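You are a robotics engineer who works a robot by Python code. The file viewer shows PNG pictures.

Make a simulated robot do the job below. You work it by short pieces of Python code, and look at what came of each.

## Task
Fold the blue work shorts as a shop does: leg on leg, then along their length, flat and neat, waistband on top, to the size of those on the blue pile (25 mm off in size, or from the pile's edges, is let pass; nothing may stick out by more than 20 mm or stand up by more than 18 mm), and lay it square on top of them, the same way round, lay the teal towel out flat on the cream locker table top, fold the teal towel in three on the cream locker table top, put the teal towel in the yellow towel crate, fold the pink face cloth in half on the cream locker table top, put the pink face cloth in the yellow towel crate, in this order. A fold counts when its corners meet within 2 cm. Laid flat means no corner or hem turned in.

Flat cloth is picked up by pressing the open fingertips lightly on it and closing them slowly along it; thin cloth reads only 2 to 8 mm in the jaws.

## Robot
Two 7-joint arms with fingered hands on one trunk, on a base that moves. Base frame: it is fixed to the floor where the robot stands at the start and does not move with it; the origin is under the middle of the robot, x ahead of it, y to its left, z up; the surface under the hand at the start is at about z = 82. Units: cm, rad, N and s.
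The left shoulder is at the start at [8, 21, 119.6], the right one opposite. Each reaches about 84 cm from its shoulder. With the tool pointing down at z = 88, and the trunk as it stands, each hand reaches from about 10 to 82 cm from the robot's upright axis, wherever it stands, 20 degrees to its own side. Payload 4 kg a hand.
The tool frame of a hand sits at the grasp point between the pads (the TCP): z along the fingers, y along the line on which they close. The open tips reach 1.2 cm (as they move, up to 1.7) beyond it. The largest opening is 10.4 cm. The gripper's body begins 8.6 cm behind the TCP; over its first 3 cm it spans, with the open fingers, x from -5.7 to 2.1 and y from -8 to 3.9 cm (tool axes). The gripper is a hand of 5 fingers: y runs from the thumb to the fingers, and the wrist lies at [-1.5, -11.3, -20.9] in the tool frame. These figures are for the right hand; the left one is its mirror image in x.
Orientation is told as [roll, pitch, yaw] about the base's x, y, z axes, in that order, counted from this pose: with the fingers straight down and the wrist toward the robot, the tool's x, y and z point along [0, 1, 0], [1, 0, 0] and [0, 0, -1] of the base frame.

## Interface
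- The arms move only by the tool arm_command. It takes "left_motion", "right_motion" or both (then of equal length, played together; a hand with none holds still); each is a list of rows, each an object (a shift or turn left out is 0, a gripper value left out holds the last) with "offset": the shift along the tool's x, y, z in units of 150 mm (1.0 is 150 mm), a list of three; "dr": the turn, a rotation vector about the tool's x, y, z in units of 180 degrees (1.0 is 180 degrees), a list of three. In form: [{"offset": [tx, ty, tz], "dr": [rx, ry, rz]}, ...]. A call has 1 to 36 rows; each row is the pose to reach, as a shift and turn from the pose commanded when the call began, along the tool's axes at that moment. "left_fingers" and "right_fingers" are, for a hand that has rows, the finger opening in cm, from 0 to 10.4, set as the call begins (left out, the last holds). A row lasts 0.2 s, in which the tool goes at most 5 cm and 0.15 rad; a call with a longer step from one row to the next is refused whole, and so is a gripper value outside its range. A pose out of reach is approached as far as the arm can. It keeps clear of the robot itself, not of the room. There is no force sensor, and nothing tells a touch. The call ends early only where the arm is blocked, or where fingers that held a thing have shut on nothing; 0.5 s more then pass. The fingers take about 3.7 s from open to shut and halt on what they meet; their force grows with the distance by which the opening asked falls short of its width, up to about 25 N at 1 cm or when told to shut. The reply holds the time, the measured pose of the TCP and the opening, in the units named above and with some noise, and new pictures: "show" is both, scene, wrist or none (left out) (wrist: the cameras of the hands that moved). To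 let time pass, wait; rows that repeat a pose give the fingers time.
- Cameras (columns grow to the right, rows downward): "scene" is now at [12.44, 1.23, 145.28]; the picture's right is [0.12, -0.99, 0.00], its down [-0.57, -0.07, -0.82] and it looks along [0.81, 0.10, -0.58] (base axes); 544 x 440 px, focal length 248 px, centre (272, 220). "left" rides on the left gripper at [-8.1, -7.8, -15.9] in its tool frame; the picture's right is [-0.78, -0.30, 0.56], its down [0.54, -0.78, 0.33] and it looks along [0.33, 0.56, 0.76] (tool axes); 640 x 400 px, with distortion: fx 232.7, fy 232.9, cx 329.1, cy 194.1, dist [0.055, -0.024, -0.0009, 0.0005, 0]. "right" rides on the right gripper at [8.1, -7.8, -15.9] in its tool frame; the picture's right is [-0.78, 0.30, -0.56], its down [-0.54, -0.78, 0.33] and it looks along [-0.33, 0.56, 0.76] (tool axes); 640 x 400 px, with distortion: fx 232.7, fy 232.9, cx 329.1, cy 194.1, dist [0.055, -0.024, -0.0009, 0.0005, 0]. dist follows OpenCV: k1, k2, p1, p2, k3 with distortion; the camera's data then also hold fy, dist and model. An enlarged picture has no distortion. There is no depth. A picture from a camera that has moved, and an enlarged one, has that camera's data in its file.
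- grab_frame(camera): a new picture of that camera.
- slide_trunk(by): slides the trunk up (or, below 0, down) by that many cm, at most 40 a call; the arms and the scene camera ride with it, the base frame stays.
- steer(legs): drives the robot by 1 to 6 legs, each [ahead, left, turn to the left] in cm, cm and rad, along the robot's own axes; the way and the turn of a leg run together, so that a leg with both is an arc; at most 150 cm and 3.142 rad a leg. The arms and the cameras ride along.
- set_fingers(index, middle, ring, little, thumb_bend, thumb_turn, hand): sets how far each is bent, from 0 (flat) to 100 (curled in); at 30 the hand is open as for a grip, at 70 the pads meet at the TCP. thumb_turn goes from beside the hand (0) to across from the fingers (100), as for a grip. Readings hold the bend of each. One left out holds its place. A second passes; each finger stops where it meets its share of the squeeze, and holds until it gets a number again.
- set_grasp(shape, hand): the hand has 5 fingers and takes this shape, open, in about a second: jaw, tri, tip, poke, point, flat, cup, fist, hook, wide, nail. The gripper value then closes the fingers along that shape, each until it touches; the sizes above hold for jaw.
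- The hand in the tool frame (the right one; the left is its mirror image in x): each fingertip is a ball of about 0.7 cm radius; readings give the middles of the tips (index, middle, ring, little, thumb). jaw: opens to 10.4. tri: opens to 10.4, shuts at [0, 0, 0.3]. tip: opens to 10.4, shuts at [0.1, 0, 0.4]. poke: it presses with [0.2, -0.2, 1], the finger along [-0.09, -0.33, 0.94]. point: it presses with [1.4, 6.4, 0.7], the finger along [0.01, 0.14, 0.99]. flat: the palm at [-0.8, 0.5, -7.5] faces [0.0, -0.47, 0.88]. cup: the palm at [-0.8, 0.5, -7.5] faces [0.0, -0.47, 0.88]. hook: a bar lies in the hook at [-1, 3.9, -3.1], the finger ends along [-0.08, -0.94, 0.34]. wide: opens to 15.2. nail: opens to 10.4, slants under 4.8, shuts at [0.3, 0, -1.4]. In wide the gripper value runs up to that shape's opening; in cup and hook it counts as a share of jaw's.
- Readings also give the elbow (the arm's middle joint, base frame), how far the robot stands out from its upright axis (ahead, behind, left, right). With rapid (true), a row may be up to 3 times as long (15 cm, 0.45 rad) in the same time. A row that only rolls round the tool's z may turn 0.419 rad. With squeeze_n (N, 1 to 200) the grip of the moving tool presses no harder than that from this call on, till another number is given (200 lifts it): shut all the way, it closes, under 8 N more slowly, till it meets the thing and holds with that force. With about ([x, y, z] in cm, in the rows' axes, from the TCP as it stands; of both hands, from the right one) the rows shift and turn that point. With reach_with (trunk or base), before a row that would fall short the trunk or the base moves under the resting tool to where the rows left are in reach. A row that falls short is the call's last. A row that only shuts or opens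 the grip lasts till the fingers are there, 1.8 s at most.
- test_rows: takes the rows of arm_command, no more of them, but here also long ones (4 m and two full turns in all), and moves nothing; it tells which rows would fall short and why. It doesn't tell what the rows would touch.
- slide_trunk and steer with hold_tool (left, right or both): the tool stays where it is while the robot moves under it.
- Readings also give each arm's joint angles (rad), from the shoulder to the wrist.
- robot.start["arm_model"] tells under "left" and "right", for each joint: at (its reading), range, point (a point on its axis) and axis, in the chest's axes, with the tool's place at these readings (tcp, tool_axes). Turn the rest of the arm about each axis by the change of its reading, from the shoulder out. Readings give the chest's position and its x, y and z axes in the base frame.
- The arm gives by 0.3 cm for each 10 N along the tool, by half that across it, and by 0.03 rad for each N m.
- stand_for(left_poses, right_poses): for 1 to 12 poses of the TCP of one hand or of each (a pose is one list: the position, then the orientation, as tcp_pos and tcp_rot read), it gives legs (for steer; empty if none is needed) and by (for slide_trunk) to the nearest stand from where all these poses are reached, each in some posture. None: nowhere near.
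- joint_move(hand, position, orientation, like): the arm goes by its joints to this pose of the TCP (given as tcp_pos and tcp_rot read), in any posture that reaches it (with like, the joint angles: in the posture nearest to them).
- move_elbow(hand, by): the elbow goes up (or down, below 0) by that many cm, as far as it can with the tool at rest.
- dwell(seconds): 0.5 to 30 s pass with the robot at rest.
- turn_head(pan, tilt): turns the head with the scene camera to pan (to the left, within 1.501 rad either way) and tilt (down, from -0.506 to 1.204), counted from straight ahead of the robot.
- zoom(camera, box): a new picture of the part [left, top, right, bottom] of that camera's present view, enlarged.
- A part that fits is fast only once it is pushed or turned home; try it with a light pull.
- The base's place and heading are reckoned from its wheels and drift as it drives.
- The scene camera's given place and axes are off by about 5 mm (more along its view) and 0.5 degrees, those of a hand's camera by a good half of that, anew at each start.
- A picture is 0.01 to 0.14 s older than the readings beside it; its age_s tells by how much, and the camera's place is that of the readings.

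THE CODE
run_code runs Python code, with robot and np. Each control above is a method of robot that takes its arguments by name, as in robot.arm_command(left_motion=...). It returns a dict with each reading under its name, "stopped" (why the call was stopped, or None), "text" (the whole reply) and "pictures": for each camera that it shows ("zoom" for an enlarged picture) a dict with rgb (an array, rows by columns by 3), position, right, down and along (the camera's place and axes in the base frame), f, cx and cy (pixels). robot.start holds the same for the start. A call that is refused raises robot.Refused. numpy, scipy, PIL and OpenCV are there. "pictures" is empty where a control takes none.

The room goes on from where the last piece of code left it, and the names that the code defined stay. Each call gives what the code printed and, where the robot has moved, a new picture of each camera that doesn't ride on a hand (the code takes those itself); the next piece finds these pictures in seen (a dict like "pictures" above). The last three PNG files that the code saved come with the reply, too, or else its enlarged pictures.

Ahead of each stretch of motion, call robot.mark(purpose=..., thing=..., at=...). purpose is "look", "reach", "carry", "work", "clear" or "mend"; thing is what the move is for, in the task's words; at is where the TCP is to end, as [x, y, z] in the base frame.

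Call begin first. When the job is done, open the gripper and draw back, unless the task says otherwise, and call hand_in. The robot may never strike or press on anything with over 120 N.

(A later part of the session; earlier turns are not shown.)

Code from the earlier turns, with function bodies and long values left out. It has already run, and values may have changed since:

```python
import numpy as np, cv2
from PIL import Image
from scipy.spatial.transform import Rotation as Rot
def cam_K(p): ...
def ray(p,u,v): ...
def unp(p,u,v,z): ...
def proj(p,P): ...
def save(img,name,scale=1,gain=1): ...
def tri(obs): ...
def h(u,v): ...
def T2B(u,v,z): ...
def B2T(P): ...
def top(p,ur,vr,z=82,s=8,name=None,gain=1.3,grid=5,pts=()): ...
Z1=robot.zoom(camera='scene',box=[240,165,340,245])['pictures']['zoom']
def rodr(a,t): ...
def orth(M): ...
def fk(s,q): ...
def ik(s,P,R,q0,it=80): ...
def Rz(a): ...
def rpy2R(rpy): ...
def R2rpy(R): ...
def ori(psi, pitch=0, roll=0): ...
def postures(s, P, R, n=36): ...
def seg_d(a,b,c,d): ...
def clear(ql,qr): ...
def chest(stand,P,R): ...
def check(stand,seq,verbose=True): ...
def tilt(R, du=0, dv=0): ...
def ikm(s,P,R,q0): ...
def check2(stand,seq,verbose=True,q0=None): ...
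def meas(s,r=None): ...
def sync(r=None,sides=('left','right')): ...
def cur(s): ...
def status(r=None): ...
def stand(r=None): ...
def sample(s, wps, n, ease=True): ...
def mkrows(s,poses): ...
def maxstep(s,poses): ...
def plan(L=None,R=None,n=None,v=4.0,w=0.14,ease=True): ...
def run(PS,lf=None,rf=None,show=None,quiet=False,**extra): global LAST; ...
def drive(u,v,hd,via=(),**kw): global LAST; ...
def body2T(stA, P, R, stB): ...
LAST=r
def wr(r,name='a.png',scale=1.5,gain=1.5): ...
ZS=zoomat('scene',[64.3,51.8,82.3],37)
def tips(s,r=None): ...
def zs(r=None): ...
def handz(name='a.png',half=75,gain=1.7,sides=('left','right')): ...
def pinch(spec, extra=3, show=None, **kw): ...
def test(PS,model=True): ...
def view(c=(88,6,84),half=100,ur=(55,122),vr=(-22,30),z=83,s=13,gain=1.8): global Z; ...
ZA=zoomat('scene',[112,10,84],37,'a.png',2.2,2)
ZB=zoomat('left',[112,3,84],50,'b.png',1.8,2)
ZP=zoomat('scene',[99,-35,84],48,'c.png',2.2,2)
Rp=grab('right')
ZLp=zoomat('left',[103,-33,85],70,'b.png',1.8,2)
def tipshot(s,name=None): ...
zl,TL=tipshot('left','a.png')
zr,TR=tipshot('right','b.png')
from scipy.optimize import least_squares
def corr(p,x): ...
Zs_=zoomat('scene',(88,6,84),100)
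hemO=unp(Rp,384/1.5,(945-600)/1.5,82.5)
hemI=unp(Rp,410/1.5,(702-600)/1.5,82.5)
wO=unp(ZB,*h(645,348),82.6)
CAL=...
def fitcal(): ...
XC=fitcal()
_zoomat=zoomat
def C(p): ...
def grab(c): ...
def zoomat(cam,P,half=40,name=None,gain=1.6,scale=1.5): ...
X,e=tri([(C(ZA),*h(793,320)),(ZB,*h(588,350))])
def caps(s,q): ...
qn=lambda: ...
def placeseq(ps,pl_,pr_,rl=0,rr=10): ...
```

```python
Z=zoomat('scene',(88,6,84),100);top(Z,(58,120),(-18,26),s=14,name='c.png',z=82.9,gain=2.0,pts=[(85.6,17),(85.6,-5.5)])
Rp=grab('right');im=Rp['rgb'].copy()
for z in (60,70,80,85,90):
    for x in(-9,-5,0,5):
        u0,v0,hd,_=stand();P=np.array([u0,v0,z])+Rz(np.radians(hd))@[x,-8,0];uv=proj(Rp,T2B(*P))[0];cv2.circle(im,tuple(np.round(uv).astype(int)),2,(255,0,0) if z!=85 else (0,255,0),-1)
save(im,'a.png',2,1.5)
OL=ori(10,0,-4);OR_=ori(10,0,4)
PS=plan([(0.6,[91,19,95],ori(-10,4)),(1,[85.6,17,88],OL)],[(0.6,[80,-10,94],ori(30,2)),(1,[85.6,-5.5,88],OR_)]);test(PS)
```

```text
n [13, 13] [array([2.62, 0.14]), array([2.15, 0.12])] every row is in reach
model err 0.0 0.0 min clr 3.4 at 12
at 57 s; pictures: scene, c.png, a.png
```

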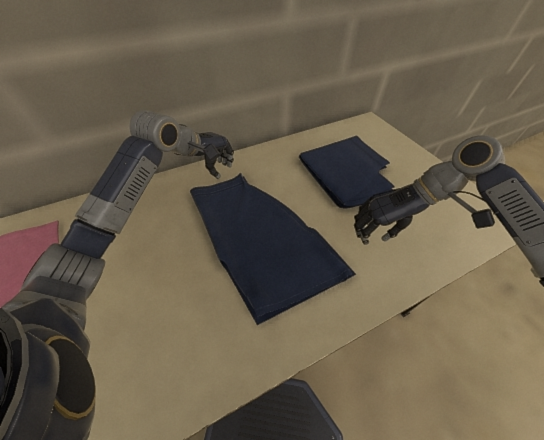

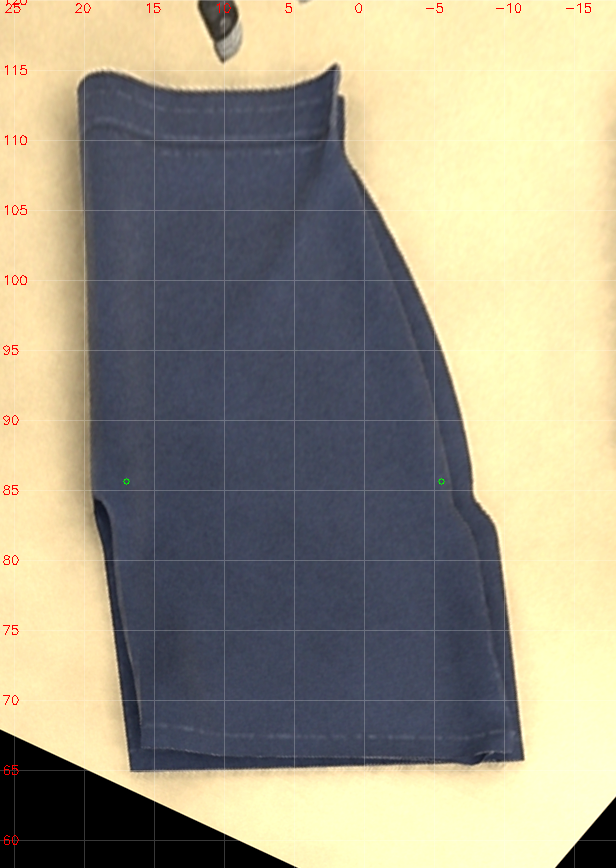

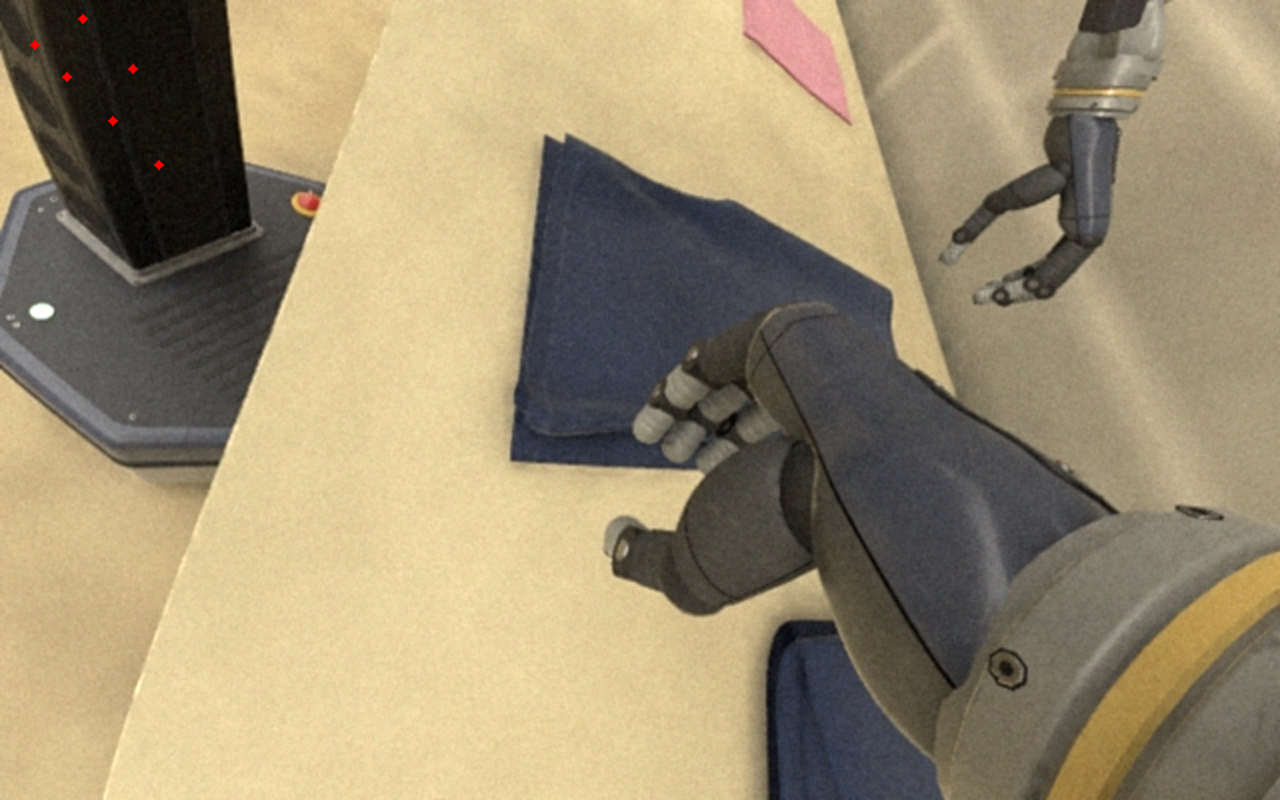

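```python
OL=ori(10,0,-5);OR_=ori(10,0,5)
PS=plan([(0.6,[91,19.5,95],ori(-10,4)),(1,[85.5,17.2,87],OL)],[(0.6,[80,-10,94],ori(30,2)),(1,[86.0,-4.6,87],OR_)])
robot.mark(purpose='reach',thing='blue work shorts',at=T2B(85.5,17.2,83.5).tolist())
if test(PS):
    r=run(PS,lf=7,rf=7);handz(half=110);print(tips('left'),tips('right'))
```

```text
n [13, 13] [array([2.68, 0.14]), array([2.42, 0.12])] every row is in reach
model err 0.0 0.0 min clr 3.1 at 12
t 60.2 stopped None stand [38.25 26.18] -34.1 chest z 119.6
left T [85.46 17.24 87.05] err [-0.04  0.04  0.05] rerr 0.003 w 6.95 psi 10 z [ 0.02 -0.08 -1.  ] elb [67.53 43.47 92.  ] q [ 0.82  0.41 -1.32  2.01 -0.21 -1.84  1.25]
right T [86.06 -4.66 86.97] err [ 0.06 -0.06 -0.03] rerr 0.003 w 6.76 psi 10 z [-0.02  0.08 -1.  ] elb [ 46.7  -18.72 105.5 ] q [ 0.37  1.1  -1.36  1.27  1.08 -0.96  0.09]
[[89.69 17.4  86.75]
 [89.41 19.01 86.77]
 [89.18 20.61 86.78]
 [88.98 22.33 88.  ]
 [81.25 16.43 86.75]] [[90.13 -3.3  86.59]
 [90.46 -4.99 86.51]
 [90.72 -6.62 86.7 ]
 [91.09 -8.28 87.86]
 [81.81 -5.35 86.71]]
at 60 s; pictures: scene, a.png
```

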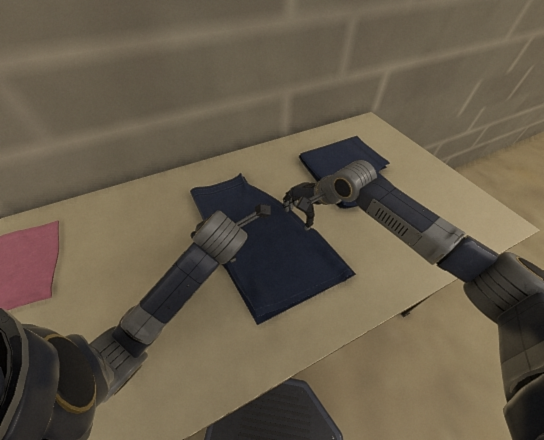

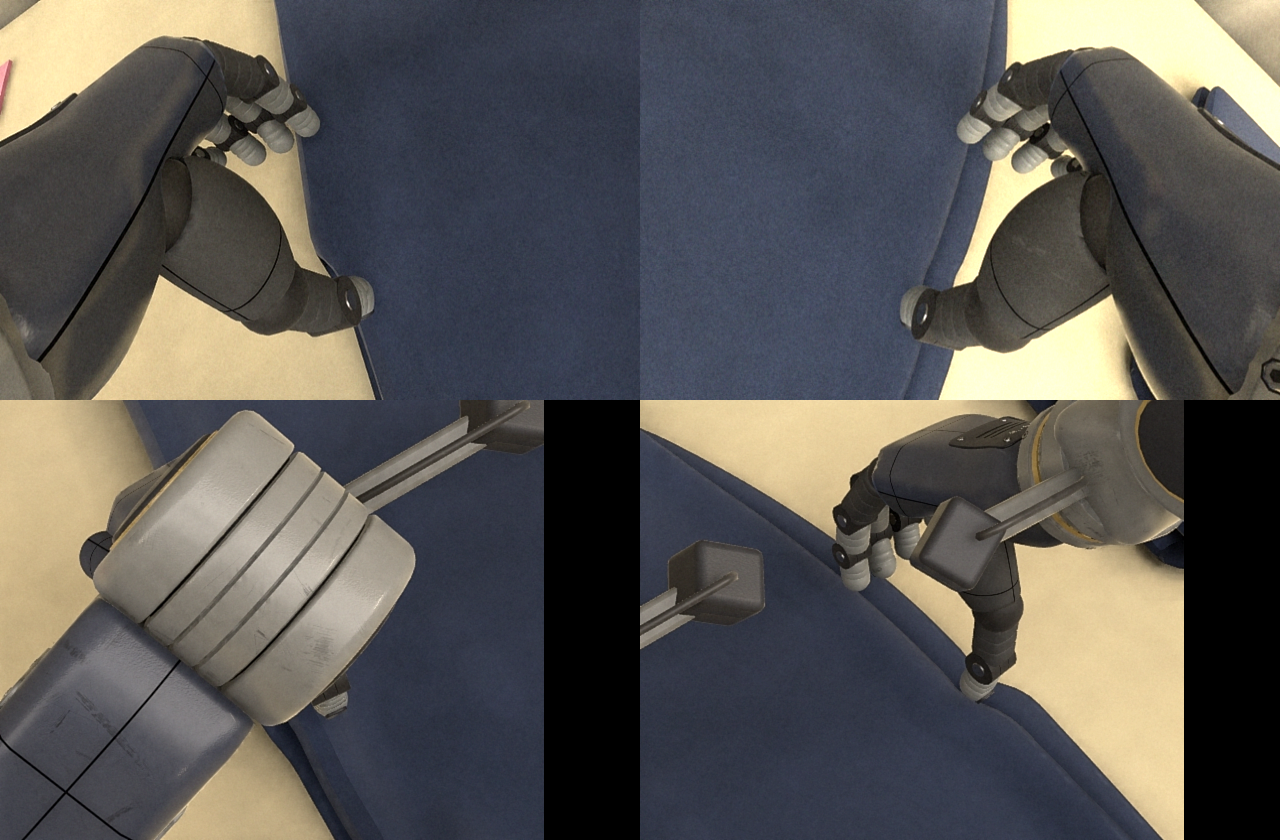

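```python
r=run(plan([(1,[85.5,17.0,83.35],None)],[(1,[86.0,-4.6,83.35],None)],n=5));zs();handz(half=90)
```

```text
t 61.7 stopped None stand [38.25 26.18] -34.1 chest z 119.66
left T [85.47 17.05 83.63] err [-0.03  0.05  0.28] rerr 0.011 w 6.97 psi 10 z [ 0.03 -0.08 -1.  ] elb [64.89 44.02 91.2 ] q [ 0.94  0.33 -1.44  1.94 -0.28 -1.71  1.26]
right T [86.03 -4.65 83.59] err [ 0.03 -0.05  0.24] rerr 0.006 w 6.79 psi 10 z [-0.01  0.08 -1.  ] elb [ 46.32 -18.   104.3 ] q [ 0.36  1.04 -1.4   1.22  1.07 -0.89  0.06]
left cmd 83.35 dz 0.28 tip z [83.36 83.17 83.39 84.6  83.29] w 6.97 [43.0, 43.0, 43.0, 43.0, 43.0, 99.0]
right cmd 83.35 dz 0.24 tip z [83.23 83.23 83.35 84.51 83.31] w 6.79 [43.0, 43.0, 43.0, 44.0, 45.0, 99.0]
at 62 s; pictures: scene, a.png
```

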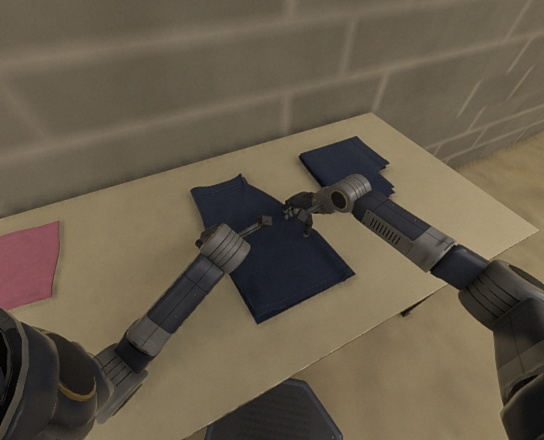

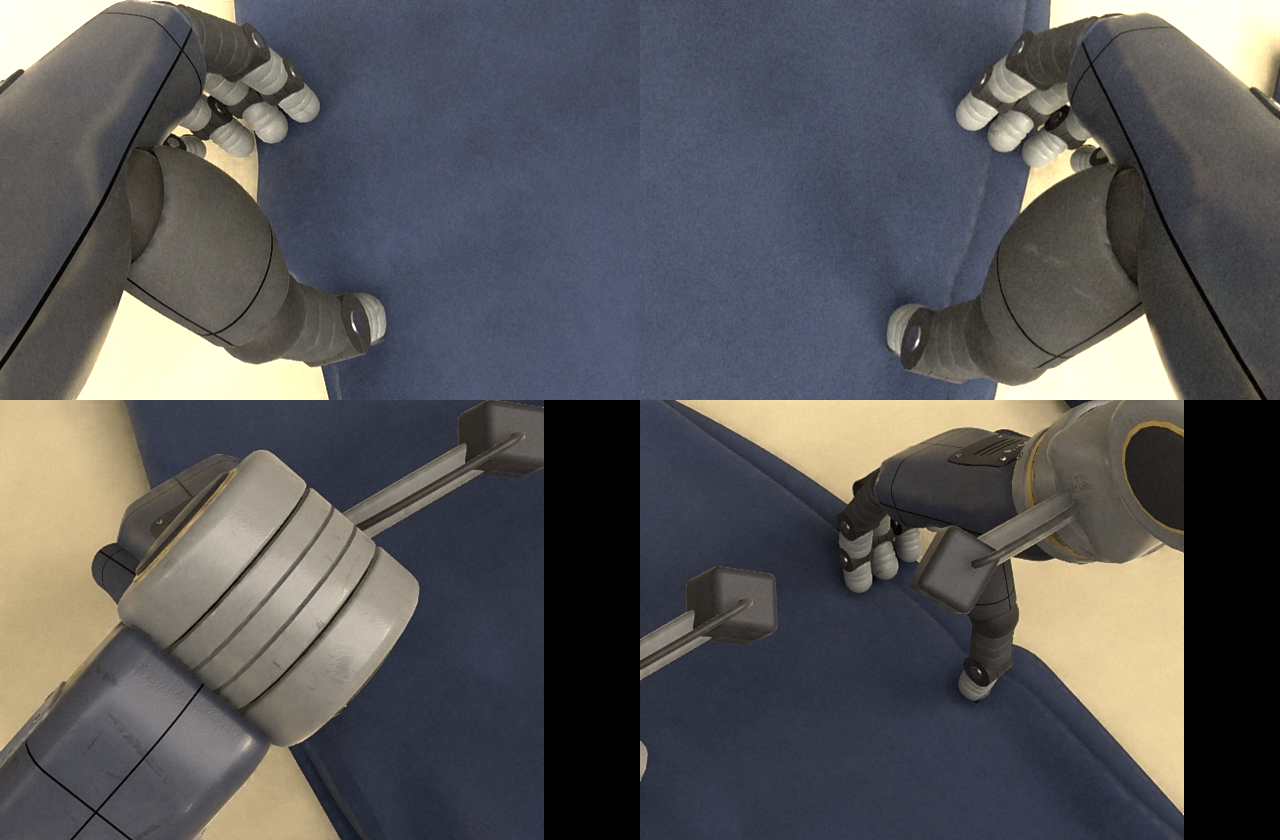

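```python
robot.mark(purpose='work',thing='blue work shorts',at=T2B(85.5,17.0,83.4).tolist())
def hold(n,sides=('left','right')): return {s:[cur(s)]*n for s in sides}
r=run(hold(6),lf=3.5,rf=3.5,quiet=True);zs();handz(half=80);view()
```

```text
left cmd 83.35 dz 0.28 tip z [83.33 83.25 83.38 84.4  83.42] w 2.37 [63.0, 61.0, 67.0, 67.0, 60.0, 100.0]
right cmd 83.35 dz 0.26 tip z [83.23 83.07 83.38 84.48 83.38] w 2.02 [63.0, 62.0, 66.0, 66.0, 62.0, 100.0]
at 64 s; pictures: scene, a.png, b.png, c.png
```

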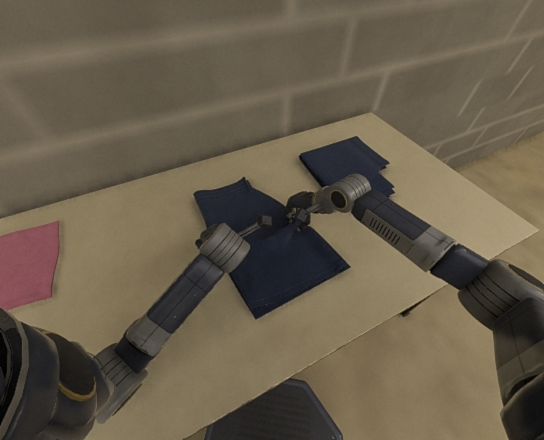

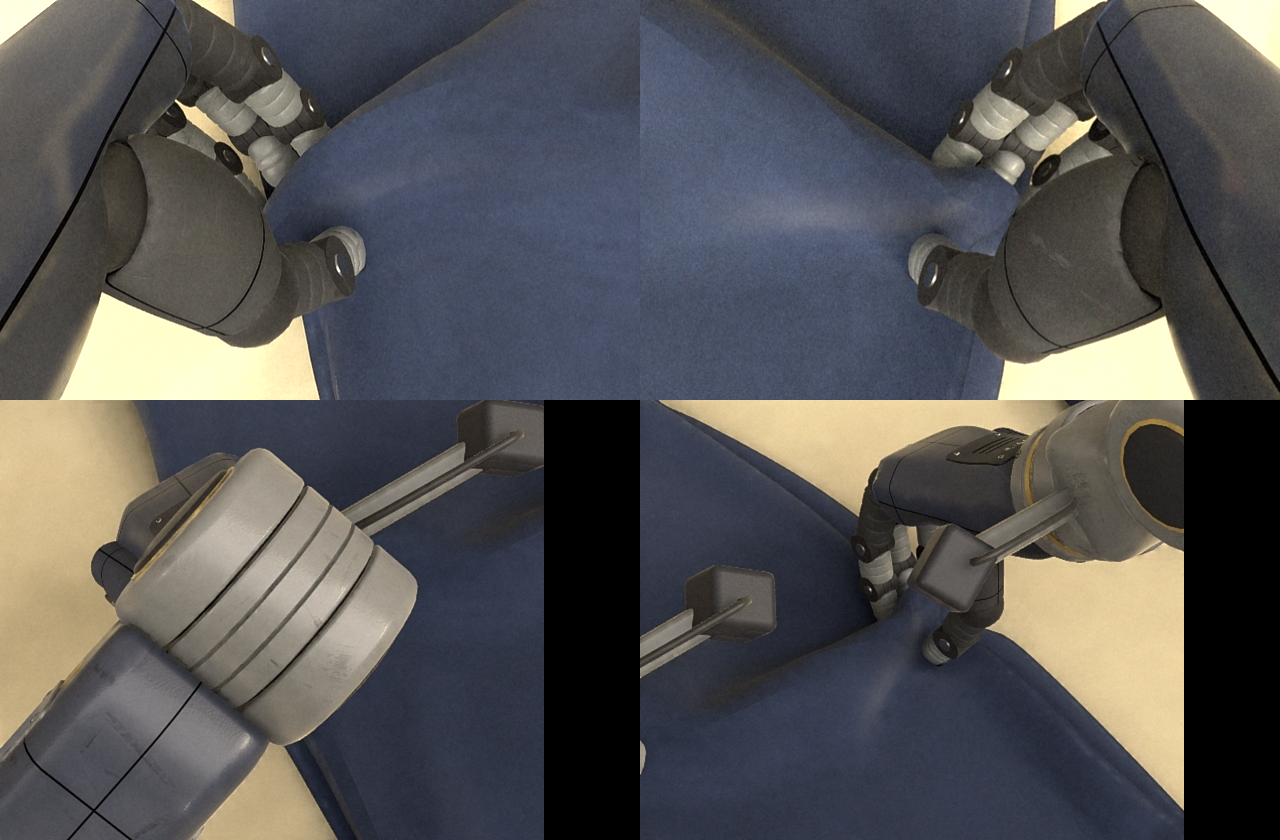

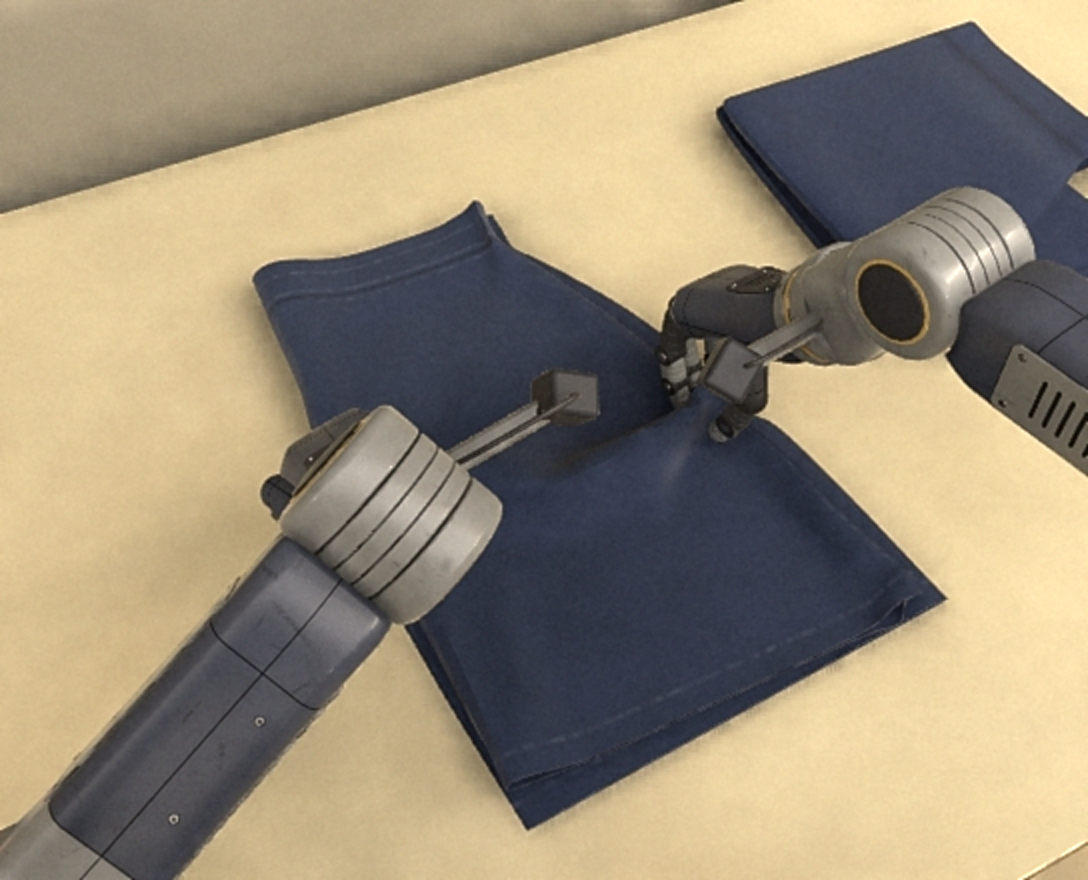

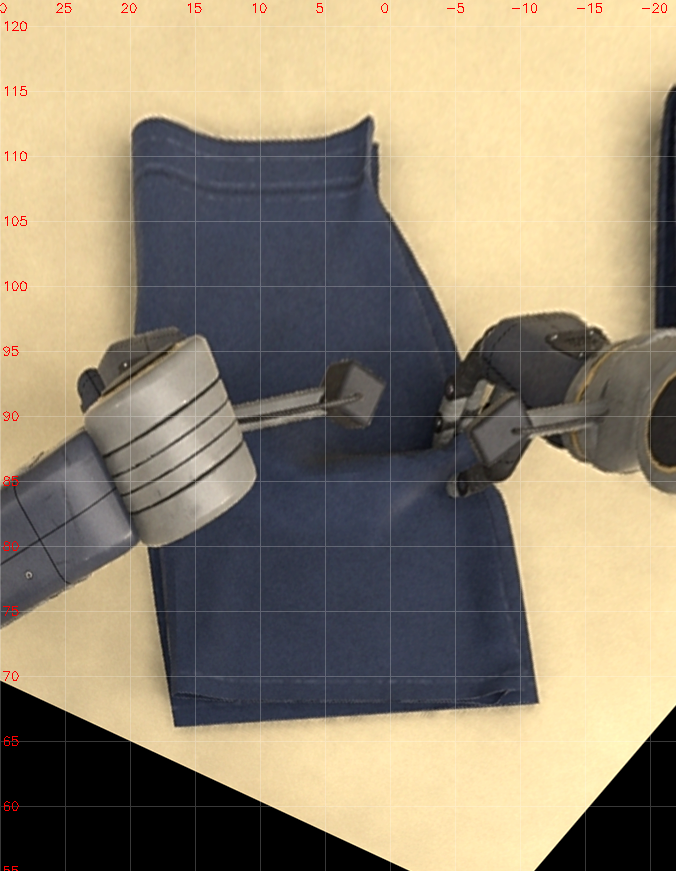

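```python
r=run(hold(6),lf=0,rf=0,quiet=True);zs()
robot.mark(purpose='work',thing='blue work shorts',at=T2B(85.5,17.2,110).tolist())
r=run(plan([(1,[85.5,17.1,91],None)],[(1,[86.0,-4.7,91],None)],n=6));zs();handz(half=130);view()
```

```text
left cmd 83.35 dz 0.34 tip z [83.33 83.28 83.43 84.48 83.69] w 0.76 [67.0, 68.0, 70.0, 71.0, 67.0, 100.0]
right cmd 83.35 dz 0.24 tip z [83.25 83.16 83.29 84.39 83.5 ] w 0.92 [67.0, 68.0, 70.0, 70.0, 67.0, 100.0]
t 68.6 stopped None stand [38.25 26.18] -34.1 chest z 119.59
left T [85.49 17.06 91.01] err [-0.01 -0.04  0.01] rerr 0.003 w 0.0 psi 10 z [ 0.02 -0.09 -1.  ] elb [71.07 42.18 93.4 ] q [ 0.69  0.54 -1.19  2.06 -0.11 -1.99  1.26]
right T [86.01 -4.7  90.94] err [ 0.01 -0.   -0.06] rerr 0.003 w 0.87 psi 10 z [-0.02  0.08 -1.  ] elb [ 47.12 -19.63 107.6 ] q [ 0.38  1.18 -1.34  1.32  1.13 -1.03  0.13]
left cmd 91.0 dz 0.01 tip z [90.56 90.49 90.68 91.82 90.8 ] w 0.0 [65.0, 69.0, 71.0, 72.0, 69.0, 100.0]
right cmd 91.0 dz -0.06 tip z [90.6  90.5  90.74 91.73 90.86] w 0.87 [66.0, 68.0, 70.0, 70.0, 67.0, 100.0]
at 69 s; pictures: scene, a.png, b.png, c.png
```

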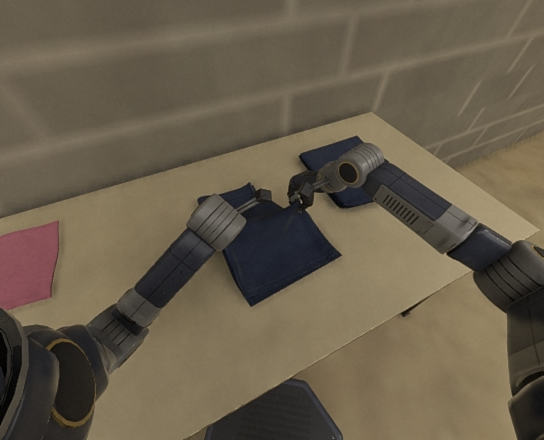

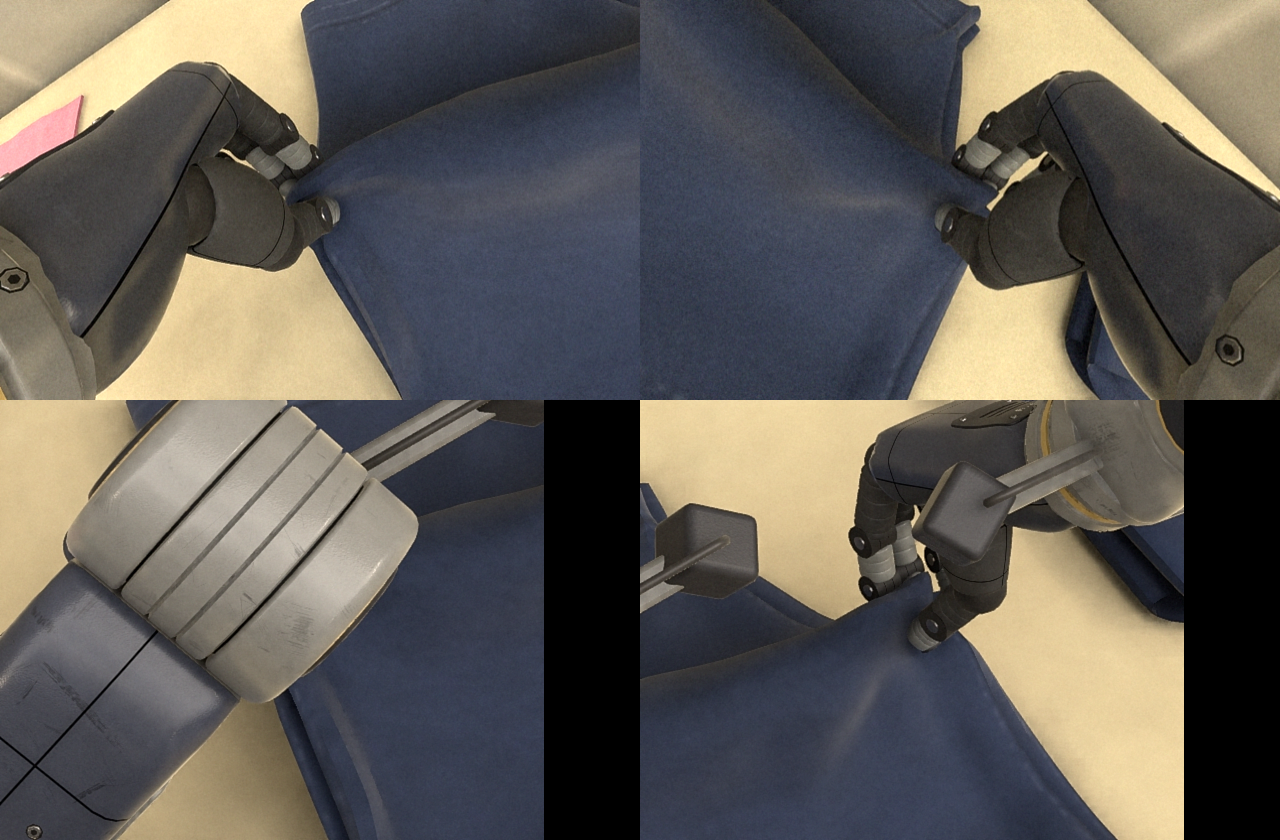

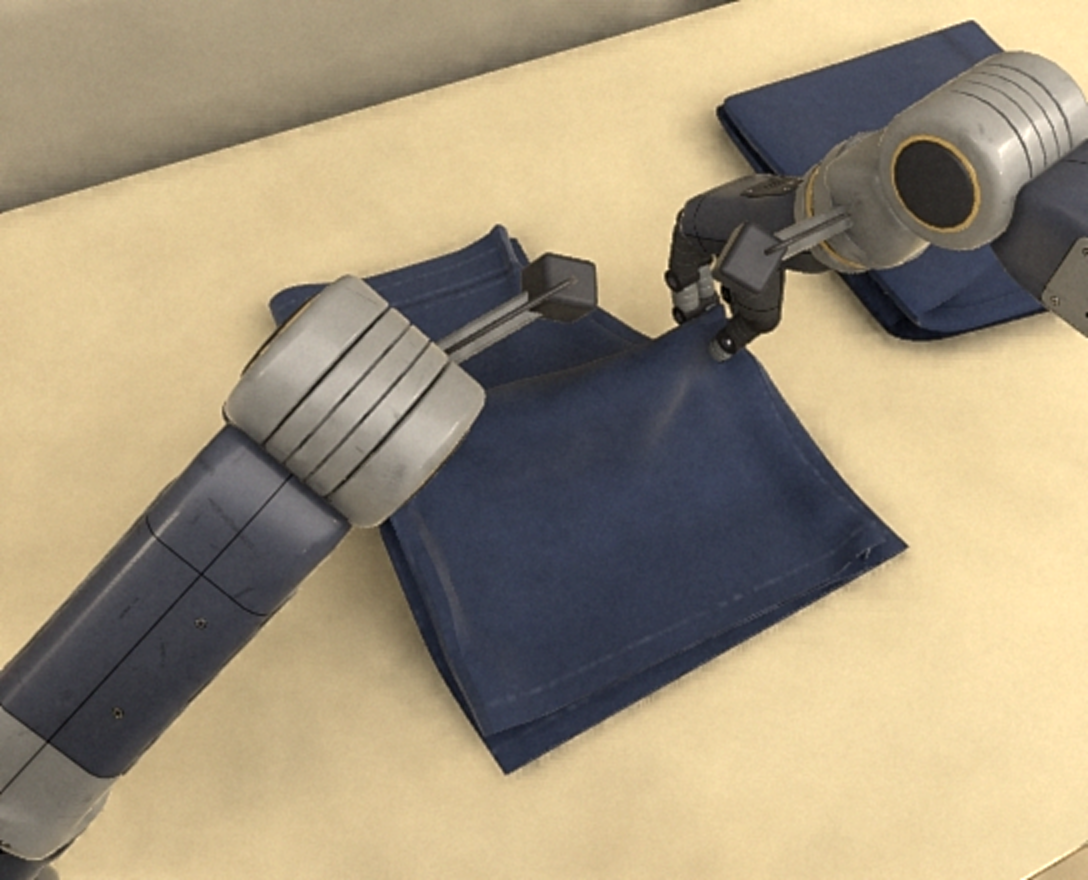

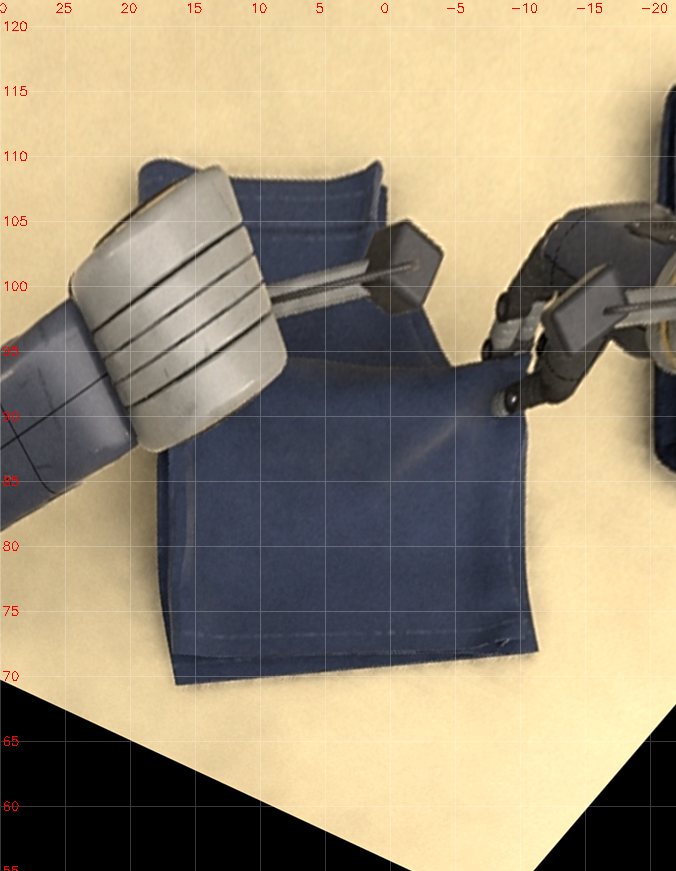

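```python
PS=plan([(1,[86.5,17.1,111],ori(8,20,-5))],[(1,[87.0,-4.7,111],ori(8,20,5))],v=2.8)
if test(PS):
    r=run(PS);zs();handz(half=170);Z=zoomat('scene',(87,6,98),130,'b.png',1.8,2)
```

```text
n [10, 10] [array([2.71, 0.05]), array([2.71, 0.05])] every row is in reach
model err 0.0 0.0 min clr 3.0 at 9
t 71.2 stopped None stand [38.25 26.18] -34.1 chest z 119.61
left T [ 86.47  17.02 110.96] err [-0.03 -0.08 -0.04] rerr 0.007 w 0.0 psi 8 z [ 0.35 -0.03 -0.94] elb [62.91 20.07 97.1 ] q [-0.64  0.79  0.18  2.15 -1.11 -1.94  0.24]
right T [ 86.96  -4.73 110.94] err [-0.04 -0.03 -0.06] rerr 0.005 w 0.6 psi 8 z [ 0.32  0.14 -0.94] elb [ 45.81 -22.22 112.7 ] q [ 0.47  1.37 -1.09  1.56  1.18 -1.05  0.27]
left cmd 111.0 dz -0.04 tip z [110.89 110.74 110.7  111.84 110.56] w 0.0 [65.0, 69.0, 71.0, 72.0, 70.0, 100.0]
right cmd 111.0 dz -0.06 tip z [111.05 110.82 110.72 111.98 110.7 ] w 0.6 [65.0, 68.0, 71.0, 71.0, 68.0, 100.0]
at 73 s; pictures: scene, a.png, b.png
```

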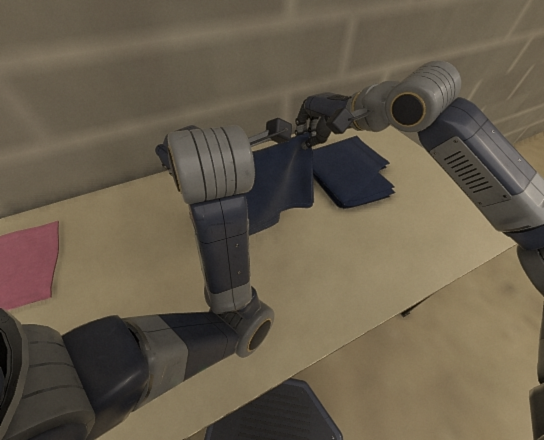

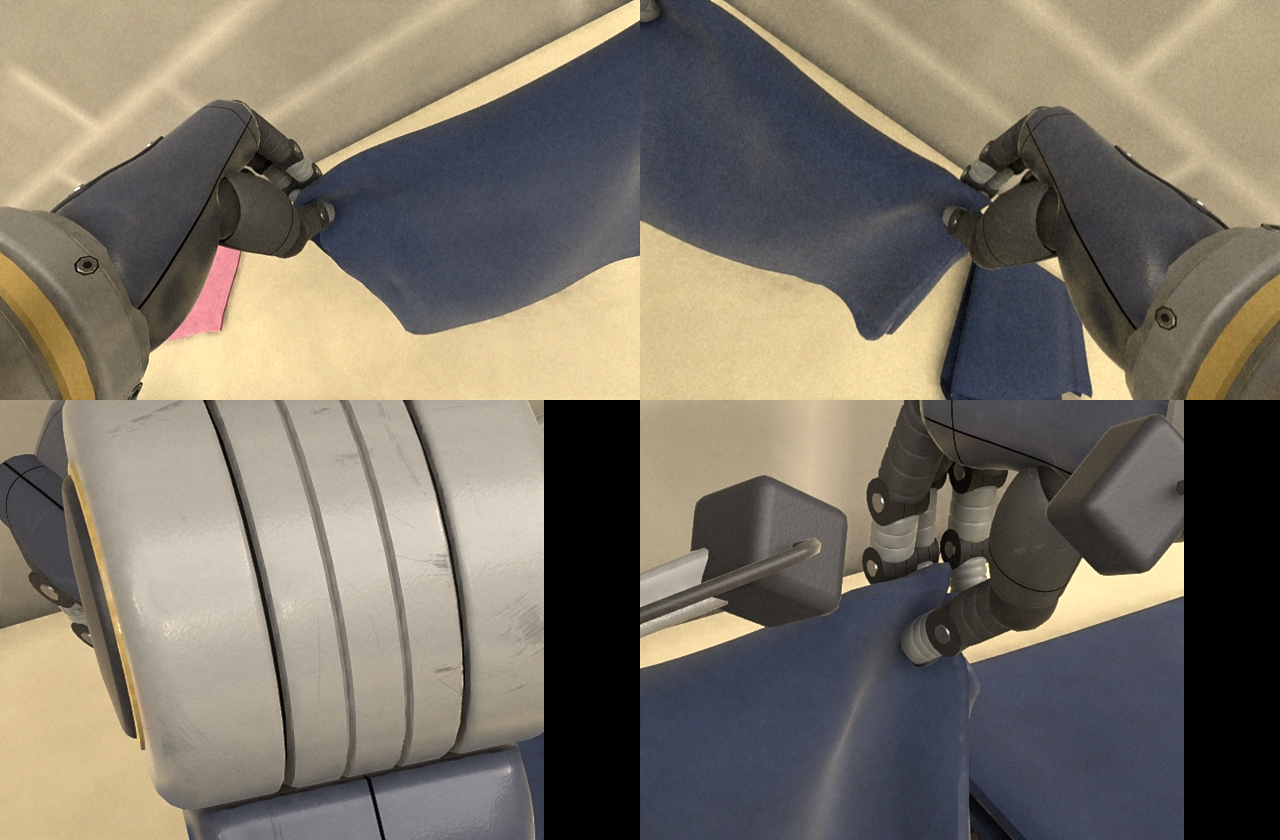

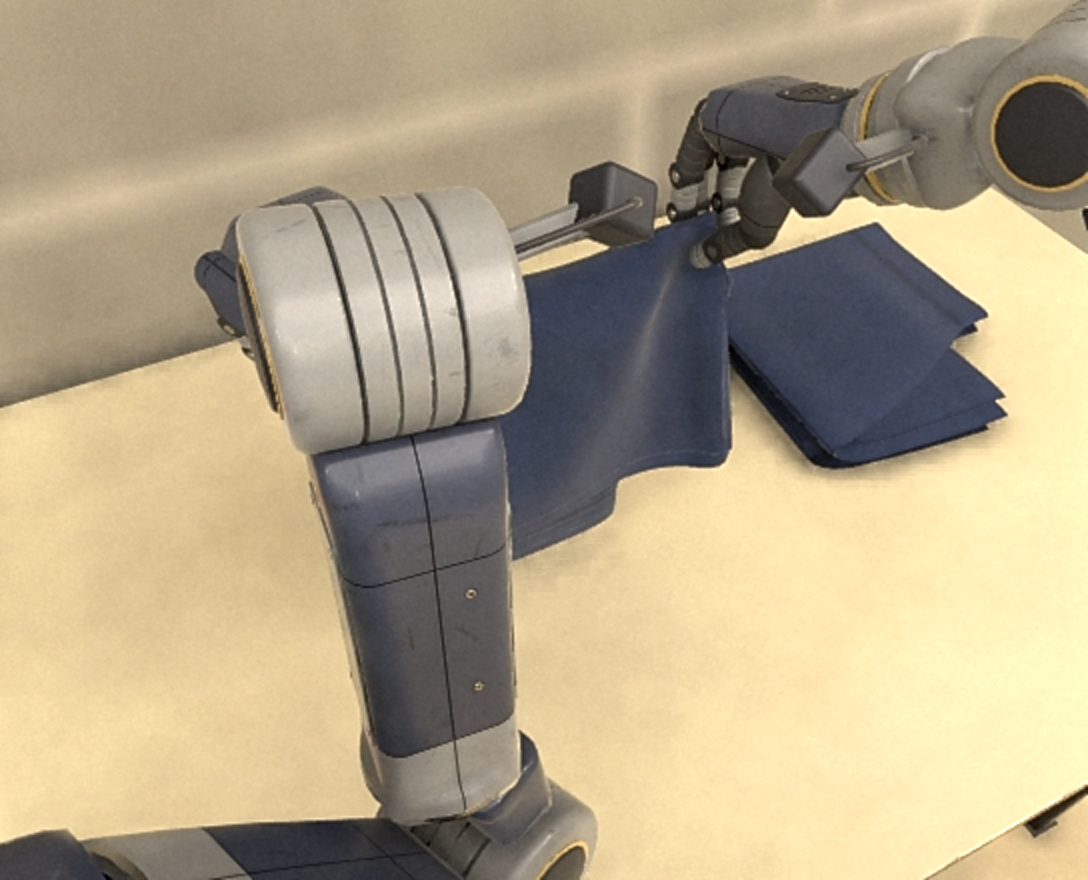

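```python
def pairpose(c,al,d,rel,pl_,pr_,rl,rr):
    e=np.array([np.cos(np.radians(al)),np.sin(np.radians(al)),0]);c=np.array(c,float);ps=al-90+rel
    return (c+e*d/2,ori(ps,pl_,rl)),(c-e*d/2,ori(ps,pr_,rr))
def pseq(pts,rel=10,p=28,rl=0,rr=11):
    return [pairpose([100.8,v,z],1.3,21.8,rel,p,p,rl,rr) for v,z in pts]
pts=[(-56,113),(-55,106),(-47,100),(-35,93),(-24,87)]
for st in[(44,-3,-48),(44,-6,-48),(45,-6,-52),(44,-8,-45)]:
    print(st);check2((*st,119.6),pseq(pts))
```

```text
(44, -3, -48)
1.0 0.0 clr 2.8 [ 0.09  1.65 -0.37  0.03  1.18 -0.8  -0.91] [-0.73  1.21  0.43  1.04 -1.13 -1.19  0.76] elz 120 107
0.2 0.0 clr 3.6 [ 0.11  1.54 -0.33  0.03  1.23 -0.75 -1.04] [-0.76  1.05  0.44  1.08 -1.13 -1.12  0.87] elz 117 103
0.0 0.0 clr 3.7 [ 0.34  1.14 -0.41  0.66  1.14 -0.88 -0.85] [-0.93  0.88  0.41  1.15 -1.21 -1.19  1.06] elz 106 99
0.0 0.0 clr 3.7 [ 0.61  0.83 -0.4   0.99  1.18 -1.01 -0.98] [-1.15  0.77  0.36  1.07 -1.31 -1.33  1.38] elz 98 97
0.0 0.0 clr 2.2 [ 0.84  0.65 -0.37  1.07  1.25 -1.16 -1.22] [-1.31  0.81  0.32  0.78 -1.37 -1.46  1.71] elz 95 98
(44, -6, -48)
0.0 0.0 clr 3.8 [ 0.17  1.57 -0.4   0.23  1.16 -0.89 -0.82] [-0.79  1.18  0.41  1.09 -1.15 -1.24  0.78] elz 118 107
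0.0 0.0 clr 3.7 [ 0.22  1.38 -0.4   0.38  1.16 -0.84 -0.85] [-0.82  1.02  0.42  1.13 -1.15 -1.18  0.9 ] elz 112 102
0.0 0.0 clr 3.8 [ 0.42  1.08 -0.43  0.8   1.14 -0.93 -0.81] [-0.98  0.87  0.39  1.17 -1.23 -1.25  1.1 ] elz 104 99
0.0 0.0 clr 3.7 [ 0.68  0.79 -0.42  1.06  1.19 -1.06 -0.99] [-1.19  0.78  0.34  1.04 -1.33 -1.39  1.42] elz 97 97
0.0 0.0 clr 0.5 [ 0.91  0.64 -0.38  1.1   1.27 -1.21 -1.24] [-1.34  0.86  0.3   0.7  -1.38 -1.51  1.76] elz 94 99
(45, -6, -52)
0.0 0.0 clr 3.7 [ 0.31  1.45 -0.43  0.52  1.08 -0.95 -0.65] [-0.84  1.19  0.4   1.06 -1.14 -1.23  0.79] elz 114 107
0.0 0.0 clr 3.7 [ 0.34  1.28 -0.43  0.61  1.09 -0.89 -0.71] [-0.86  1.03  0.4   1.09 -1.14 -1.17  0.9 ] elz 109 103
0.0 0.0 clr 3.8 [ 0.53  1.01 -0.45  0.94  1.1  -0.96 -0.75] [-1.02  0.88  0.37  1.14 -1.21 -1.24  1.1 ] elz 102 99
0.0 0.0 clr 3.7 [ 0.8   0.73 -0.43  1.17  1.17 -1.09 -0.96] [-1.24  0.79  0.33  1.03 -1.31 -1.38  1.42] elz 96 97
0.0 0.0 clr -0.4 [ 1.03  0.58 -0.39  1.18  1.26 -1.25 -1.23] [-1.39  0.86  0.29  0.7  -1.36 -1.5   1.76] elz 94 99
(44, -8, -45)
0.0 0.0 clr 3.7 [ 0.15  1.55 -0.42  0.28  1.17 -0.91 -0.8 ] [-0.8   1.15  0.41  1.18 -1.17 -1.29  0.77] elz 117 106
0.0 0.0 clr 3.7 [ 0.19  1.37 -0.42  0.42  1.17 -0.86 -0.84] [-0.84  0.98  0.43  1.21 -1.17 -1.22  0.89] elz 112 102
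0.0 0.0 clr 3.8 [ 0.39  1.08 -0.44  0.8   1.15 -0.94 -0.82] [-1.    0.84  0.4   1.23 -1.25 -1.29  1.1 ] elz 104 98
0.0 0.0 clr 3.7 [ 0.66  0.8  -0.43  1.06  1.21 -1.07 -1.  ] [-1.21  0.77  0.35  1.07 -1.34 -1.44  1.44] elz 97 97
0.0 0.0 clr -0.0 [ 0.88  0.65 -0.39  1.08  1.29 -1.23 -1.26] [-1.35  0.86  0.31  0.7  -1.38 -1.55  1.79] elz 95 99
at 73 s; pictures: none, as the robot has not moved
```

```python
SP=(45,-3,-50)
endL,endR=pairpose([100.8,-55.5,113],1.3,21.8,10,26,26,0,11)
pl,Rl=body2T(SP,*endL,stand());pr,Rr=body2T(SP,*endR,stand())
c1=(pl+pr)/2;al1=np.degrees(np.arctan2(*(pl-pr)[[1,0]]));print(pl,pr,al1)
c0=(cur('left')[0]+cur('right')[0])/2;al0=91.3
n=20;x=np.arange(1,n+1)/n;x=0.25*x+0.75*(0.5-0.5*np.cos(np.pi*x))
seq=[pairpose(c0+(c1-c0)*t,al0+(al1-al0)*t,21.8,6.7+3.3*t,20+6*t,20+6*t,-5+5*t,5+6*t) for t in x]
PS={'left':[s[0] for s in seq],'right':[s[1] for s in seq]}
robot.mark(purpose='carry',thing='blue work shorts',at=T2B(111.7,-24,87).tolist())
if test(PS):
    r=run(PS);zs()
```

```text
[116.71  -5.79 113.  ] [ 95.89 -12.24 113.  ] 17.213854596241863
n [20, 20] [array([2.77, 0.09]), array([0.8 , 0.09])] every row is in reach
model err 0.0 0.0 min clr 3.0 at 0
t 77.7 stopped None stand [38.25 26.18] -34.1 chest z 119.62
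left T [117.02  -5.8  112.91] err [ 0.3  -0.02 -0.09] rerr 0.006 w 0.0 psi -63 z [ 0.2  -0.38 -0.9 ] elb [ 81.99  22.83 118.8 ] q [ 0.06  1.6   0.55  0.23  0.19 -0.96 -0.85]
right T [ 95.99 -12.27 112.94] err [ 0.1  -0.03 -0.06] rerr 0.002 w 0.6 psi -63 z [ 0.37 -0.29 -0.88] elb [ 57.64 -13.12 117.7 ] q [-0.04  1.53 -1.23  1.09  0.27 -1.57  1.45]
left cmd 113.0 dz -0.09 tip z [112.82 112.83 112.75 114.1  112.5 ] w 0.0 [64.0, 70.0, 72.0, 72.0, 70.0, 100.0]
right cmd 113.0 dz -0.06 tip z [113.18 112.93 112.54 113.52 112.62] w 0.6 [65.0, 68.0, 71.0, 71.0, 68.0, 100.0]
at 78 s; pictures: scene
```

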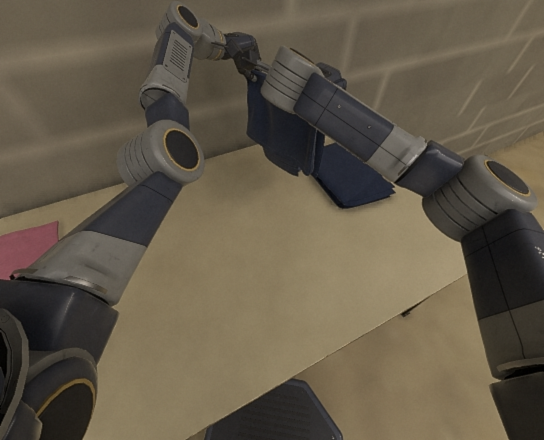

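```python
r=drive(*SP);zs()
Z=zoomat('scene',(100,-42,95),90,'b.png',1.9,2)
Lp=grab('left');Rp=grab('right');save(np.vstack([Lp['rgb'],Rp['rgb']]),'a.png',1.5,1.6)
top(grab('scene'),(60,132),(-75,5),z=84.7,s=11,name='c.png',gain=1.8);
```

```text
legs [[ 24.63 -17.2   -0.28]]
t 82.6 stopped None stand [45.24 -3.25] -49.6 chest z 119.62
left T [112.37 -55.05 112.91] err [0. 0. 0.] rerr 0.0 w 0.0 psi -78 z [ 0.09 -0.43 -0.9 ] elb [ 86.27 -18.11 118.8 ] q [ 0.06  1.6   0.55  0.23  0.19 -0.96 -0.85]
right T [ 90.36 -55.64 112.92] err [0. 0. 0.] rerr 0.0 w 0.6 psi -78 z [ 0.27 -0.38 -0.88] elb [ 53.29 -46.2  117.6 ] q [-0.04  1.53 -1.23  1.09  0.27 -1.57  1.45]
left cmd 112.91 dz 0.0 tip z [112.82 112.83 112.75 114.1  112.5 ] w 0.0 [64.0, 70.0, 72.0, 72.0, 70.0, 100.0]
right cmd 112.92 dz 0.0 tip z [113.16 112.91 112.53 113.5  112.6 ] w 0.6 [65.0, 68.0, 71.0, 71.0, 68.0, 100.0]
at 85 s; pictures: scene, b.png, a.png, c.png
```

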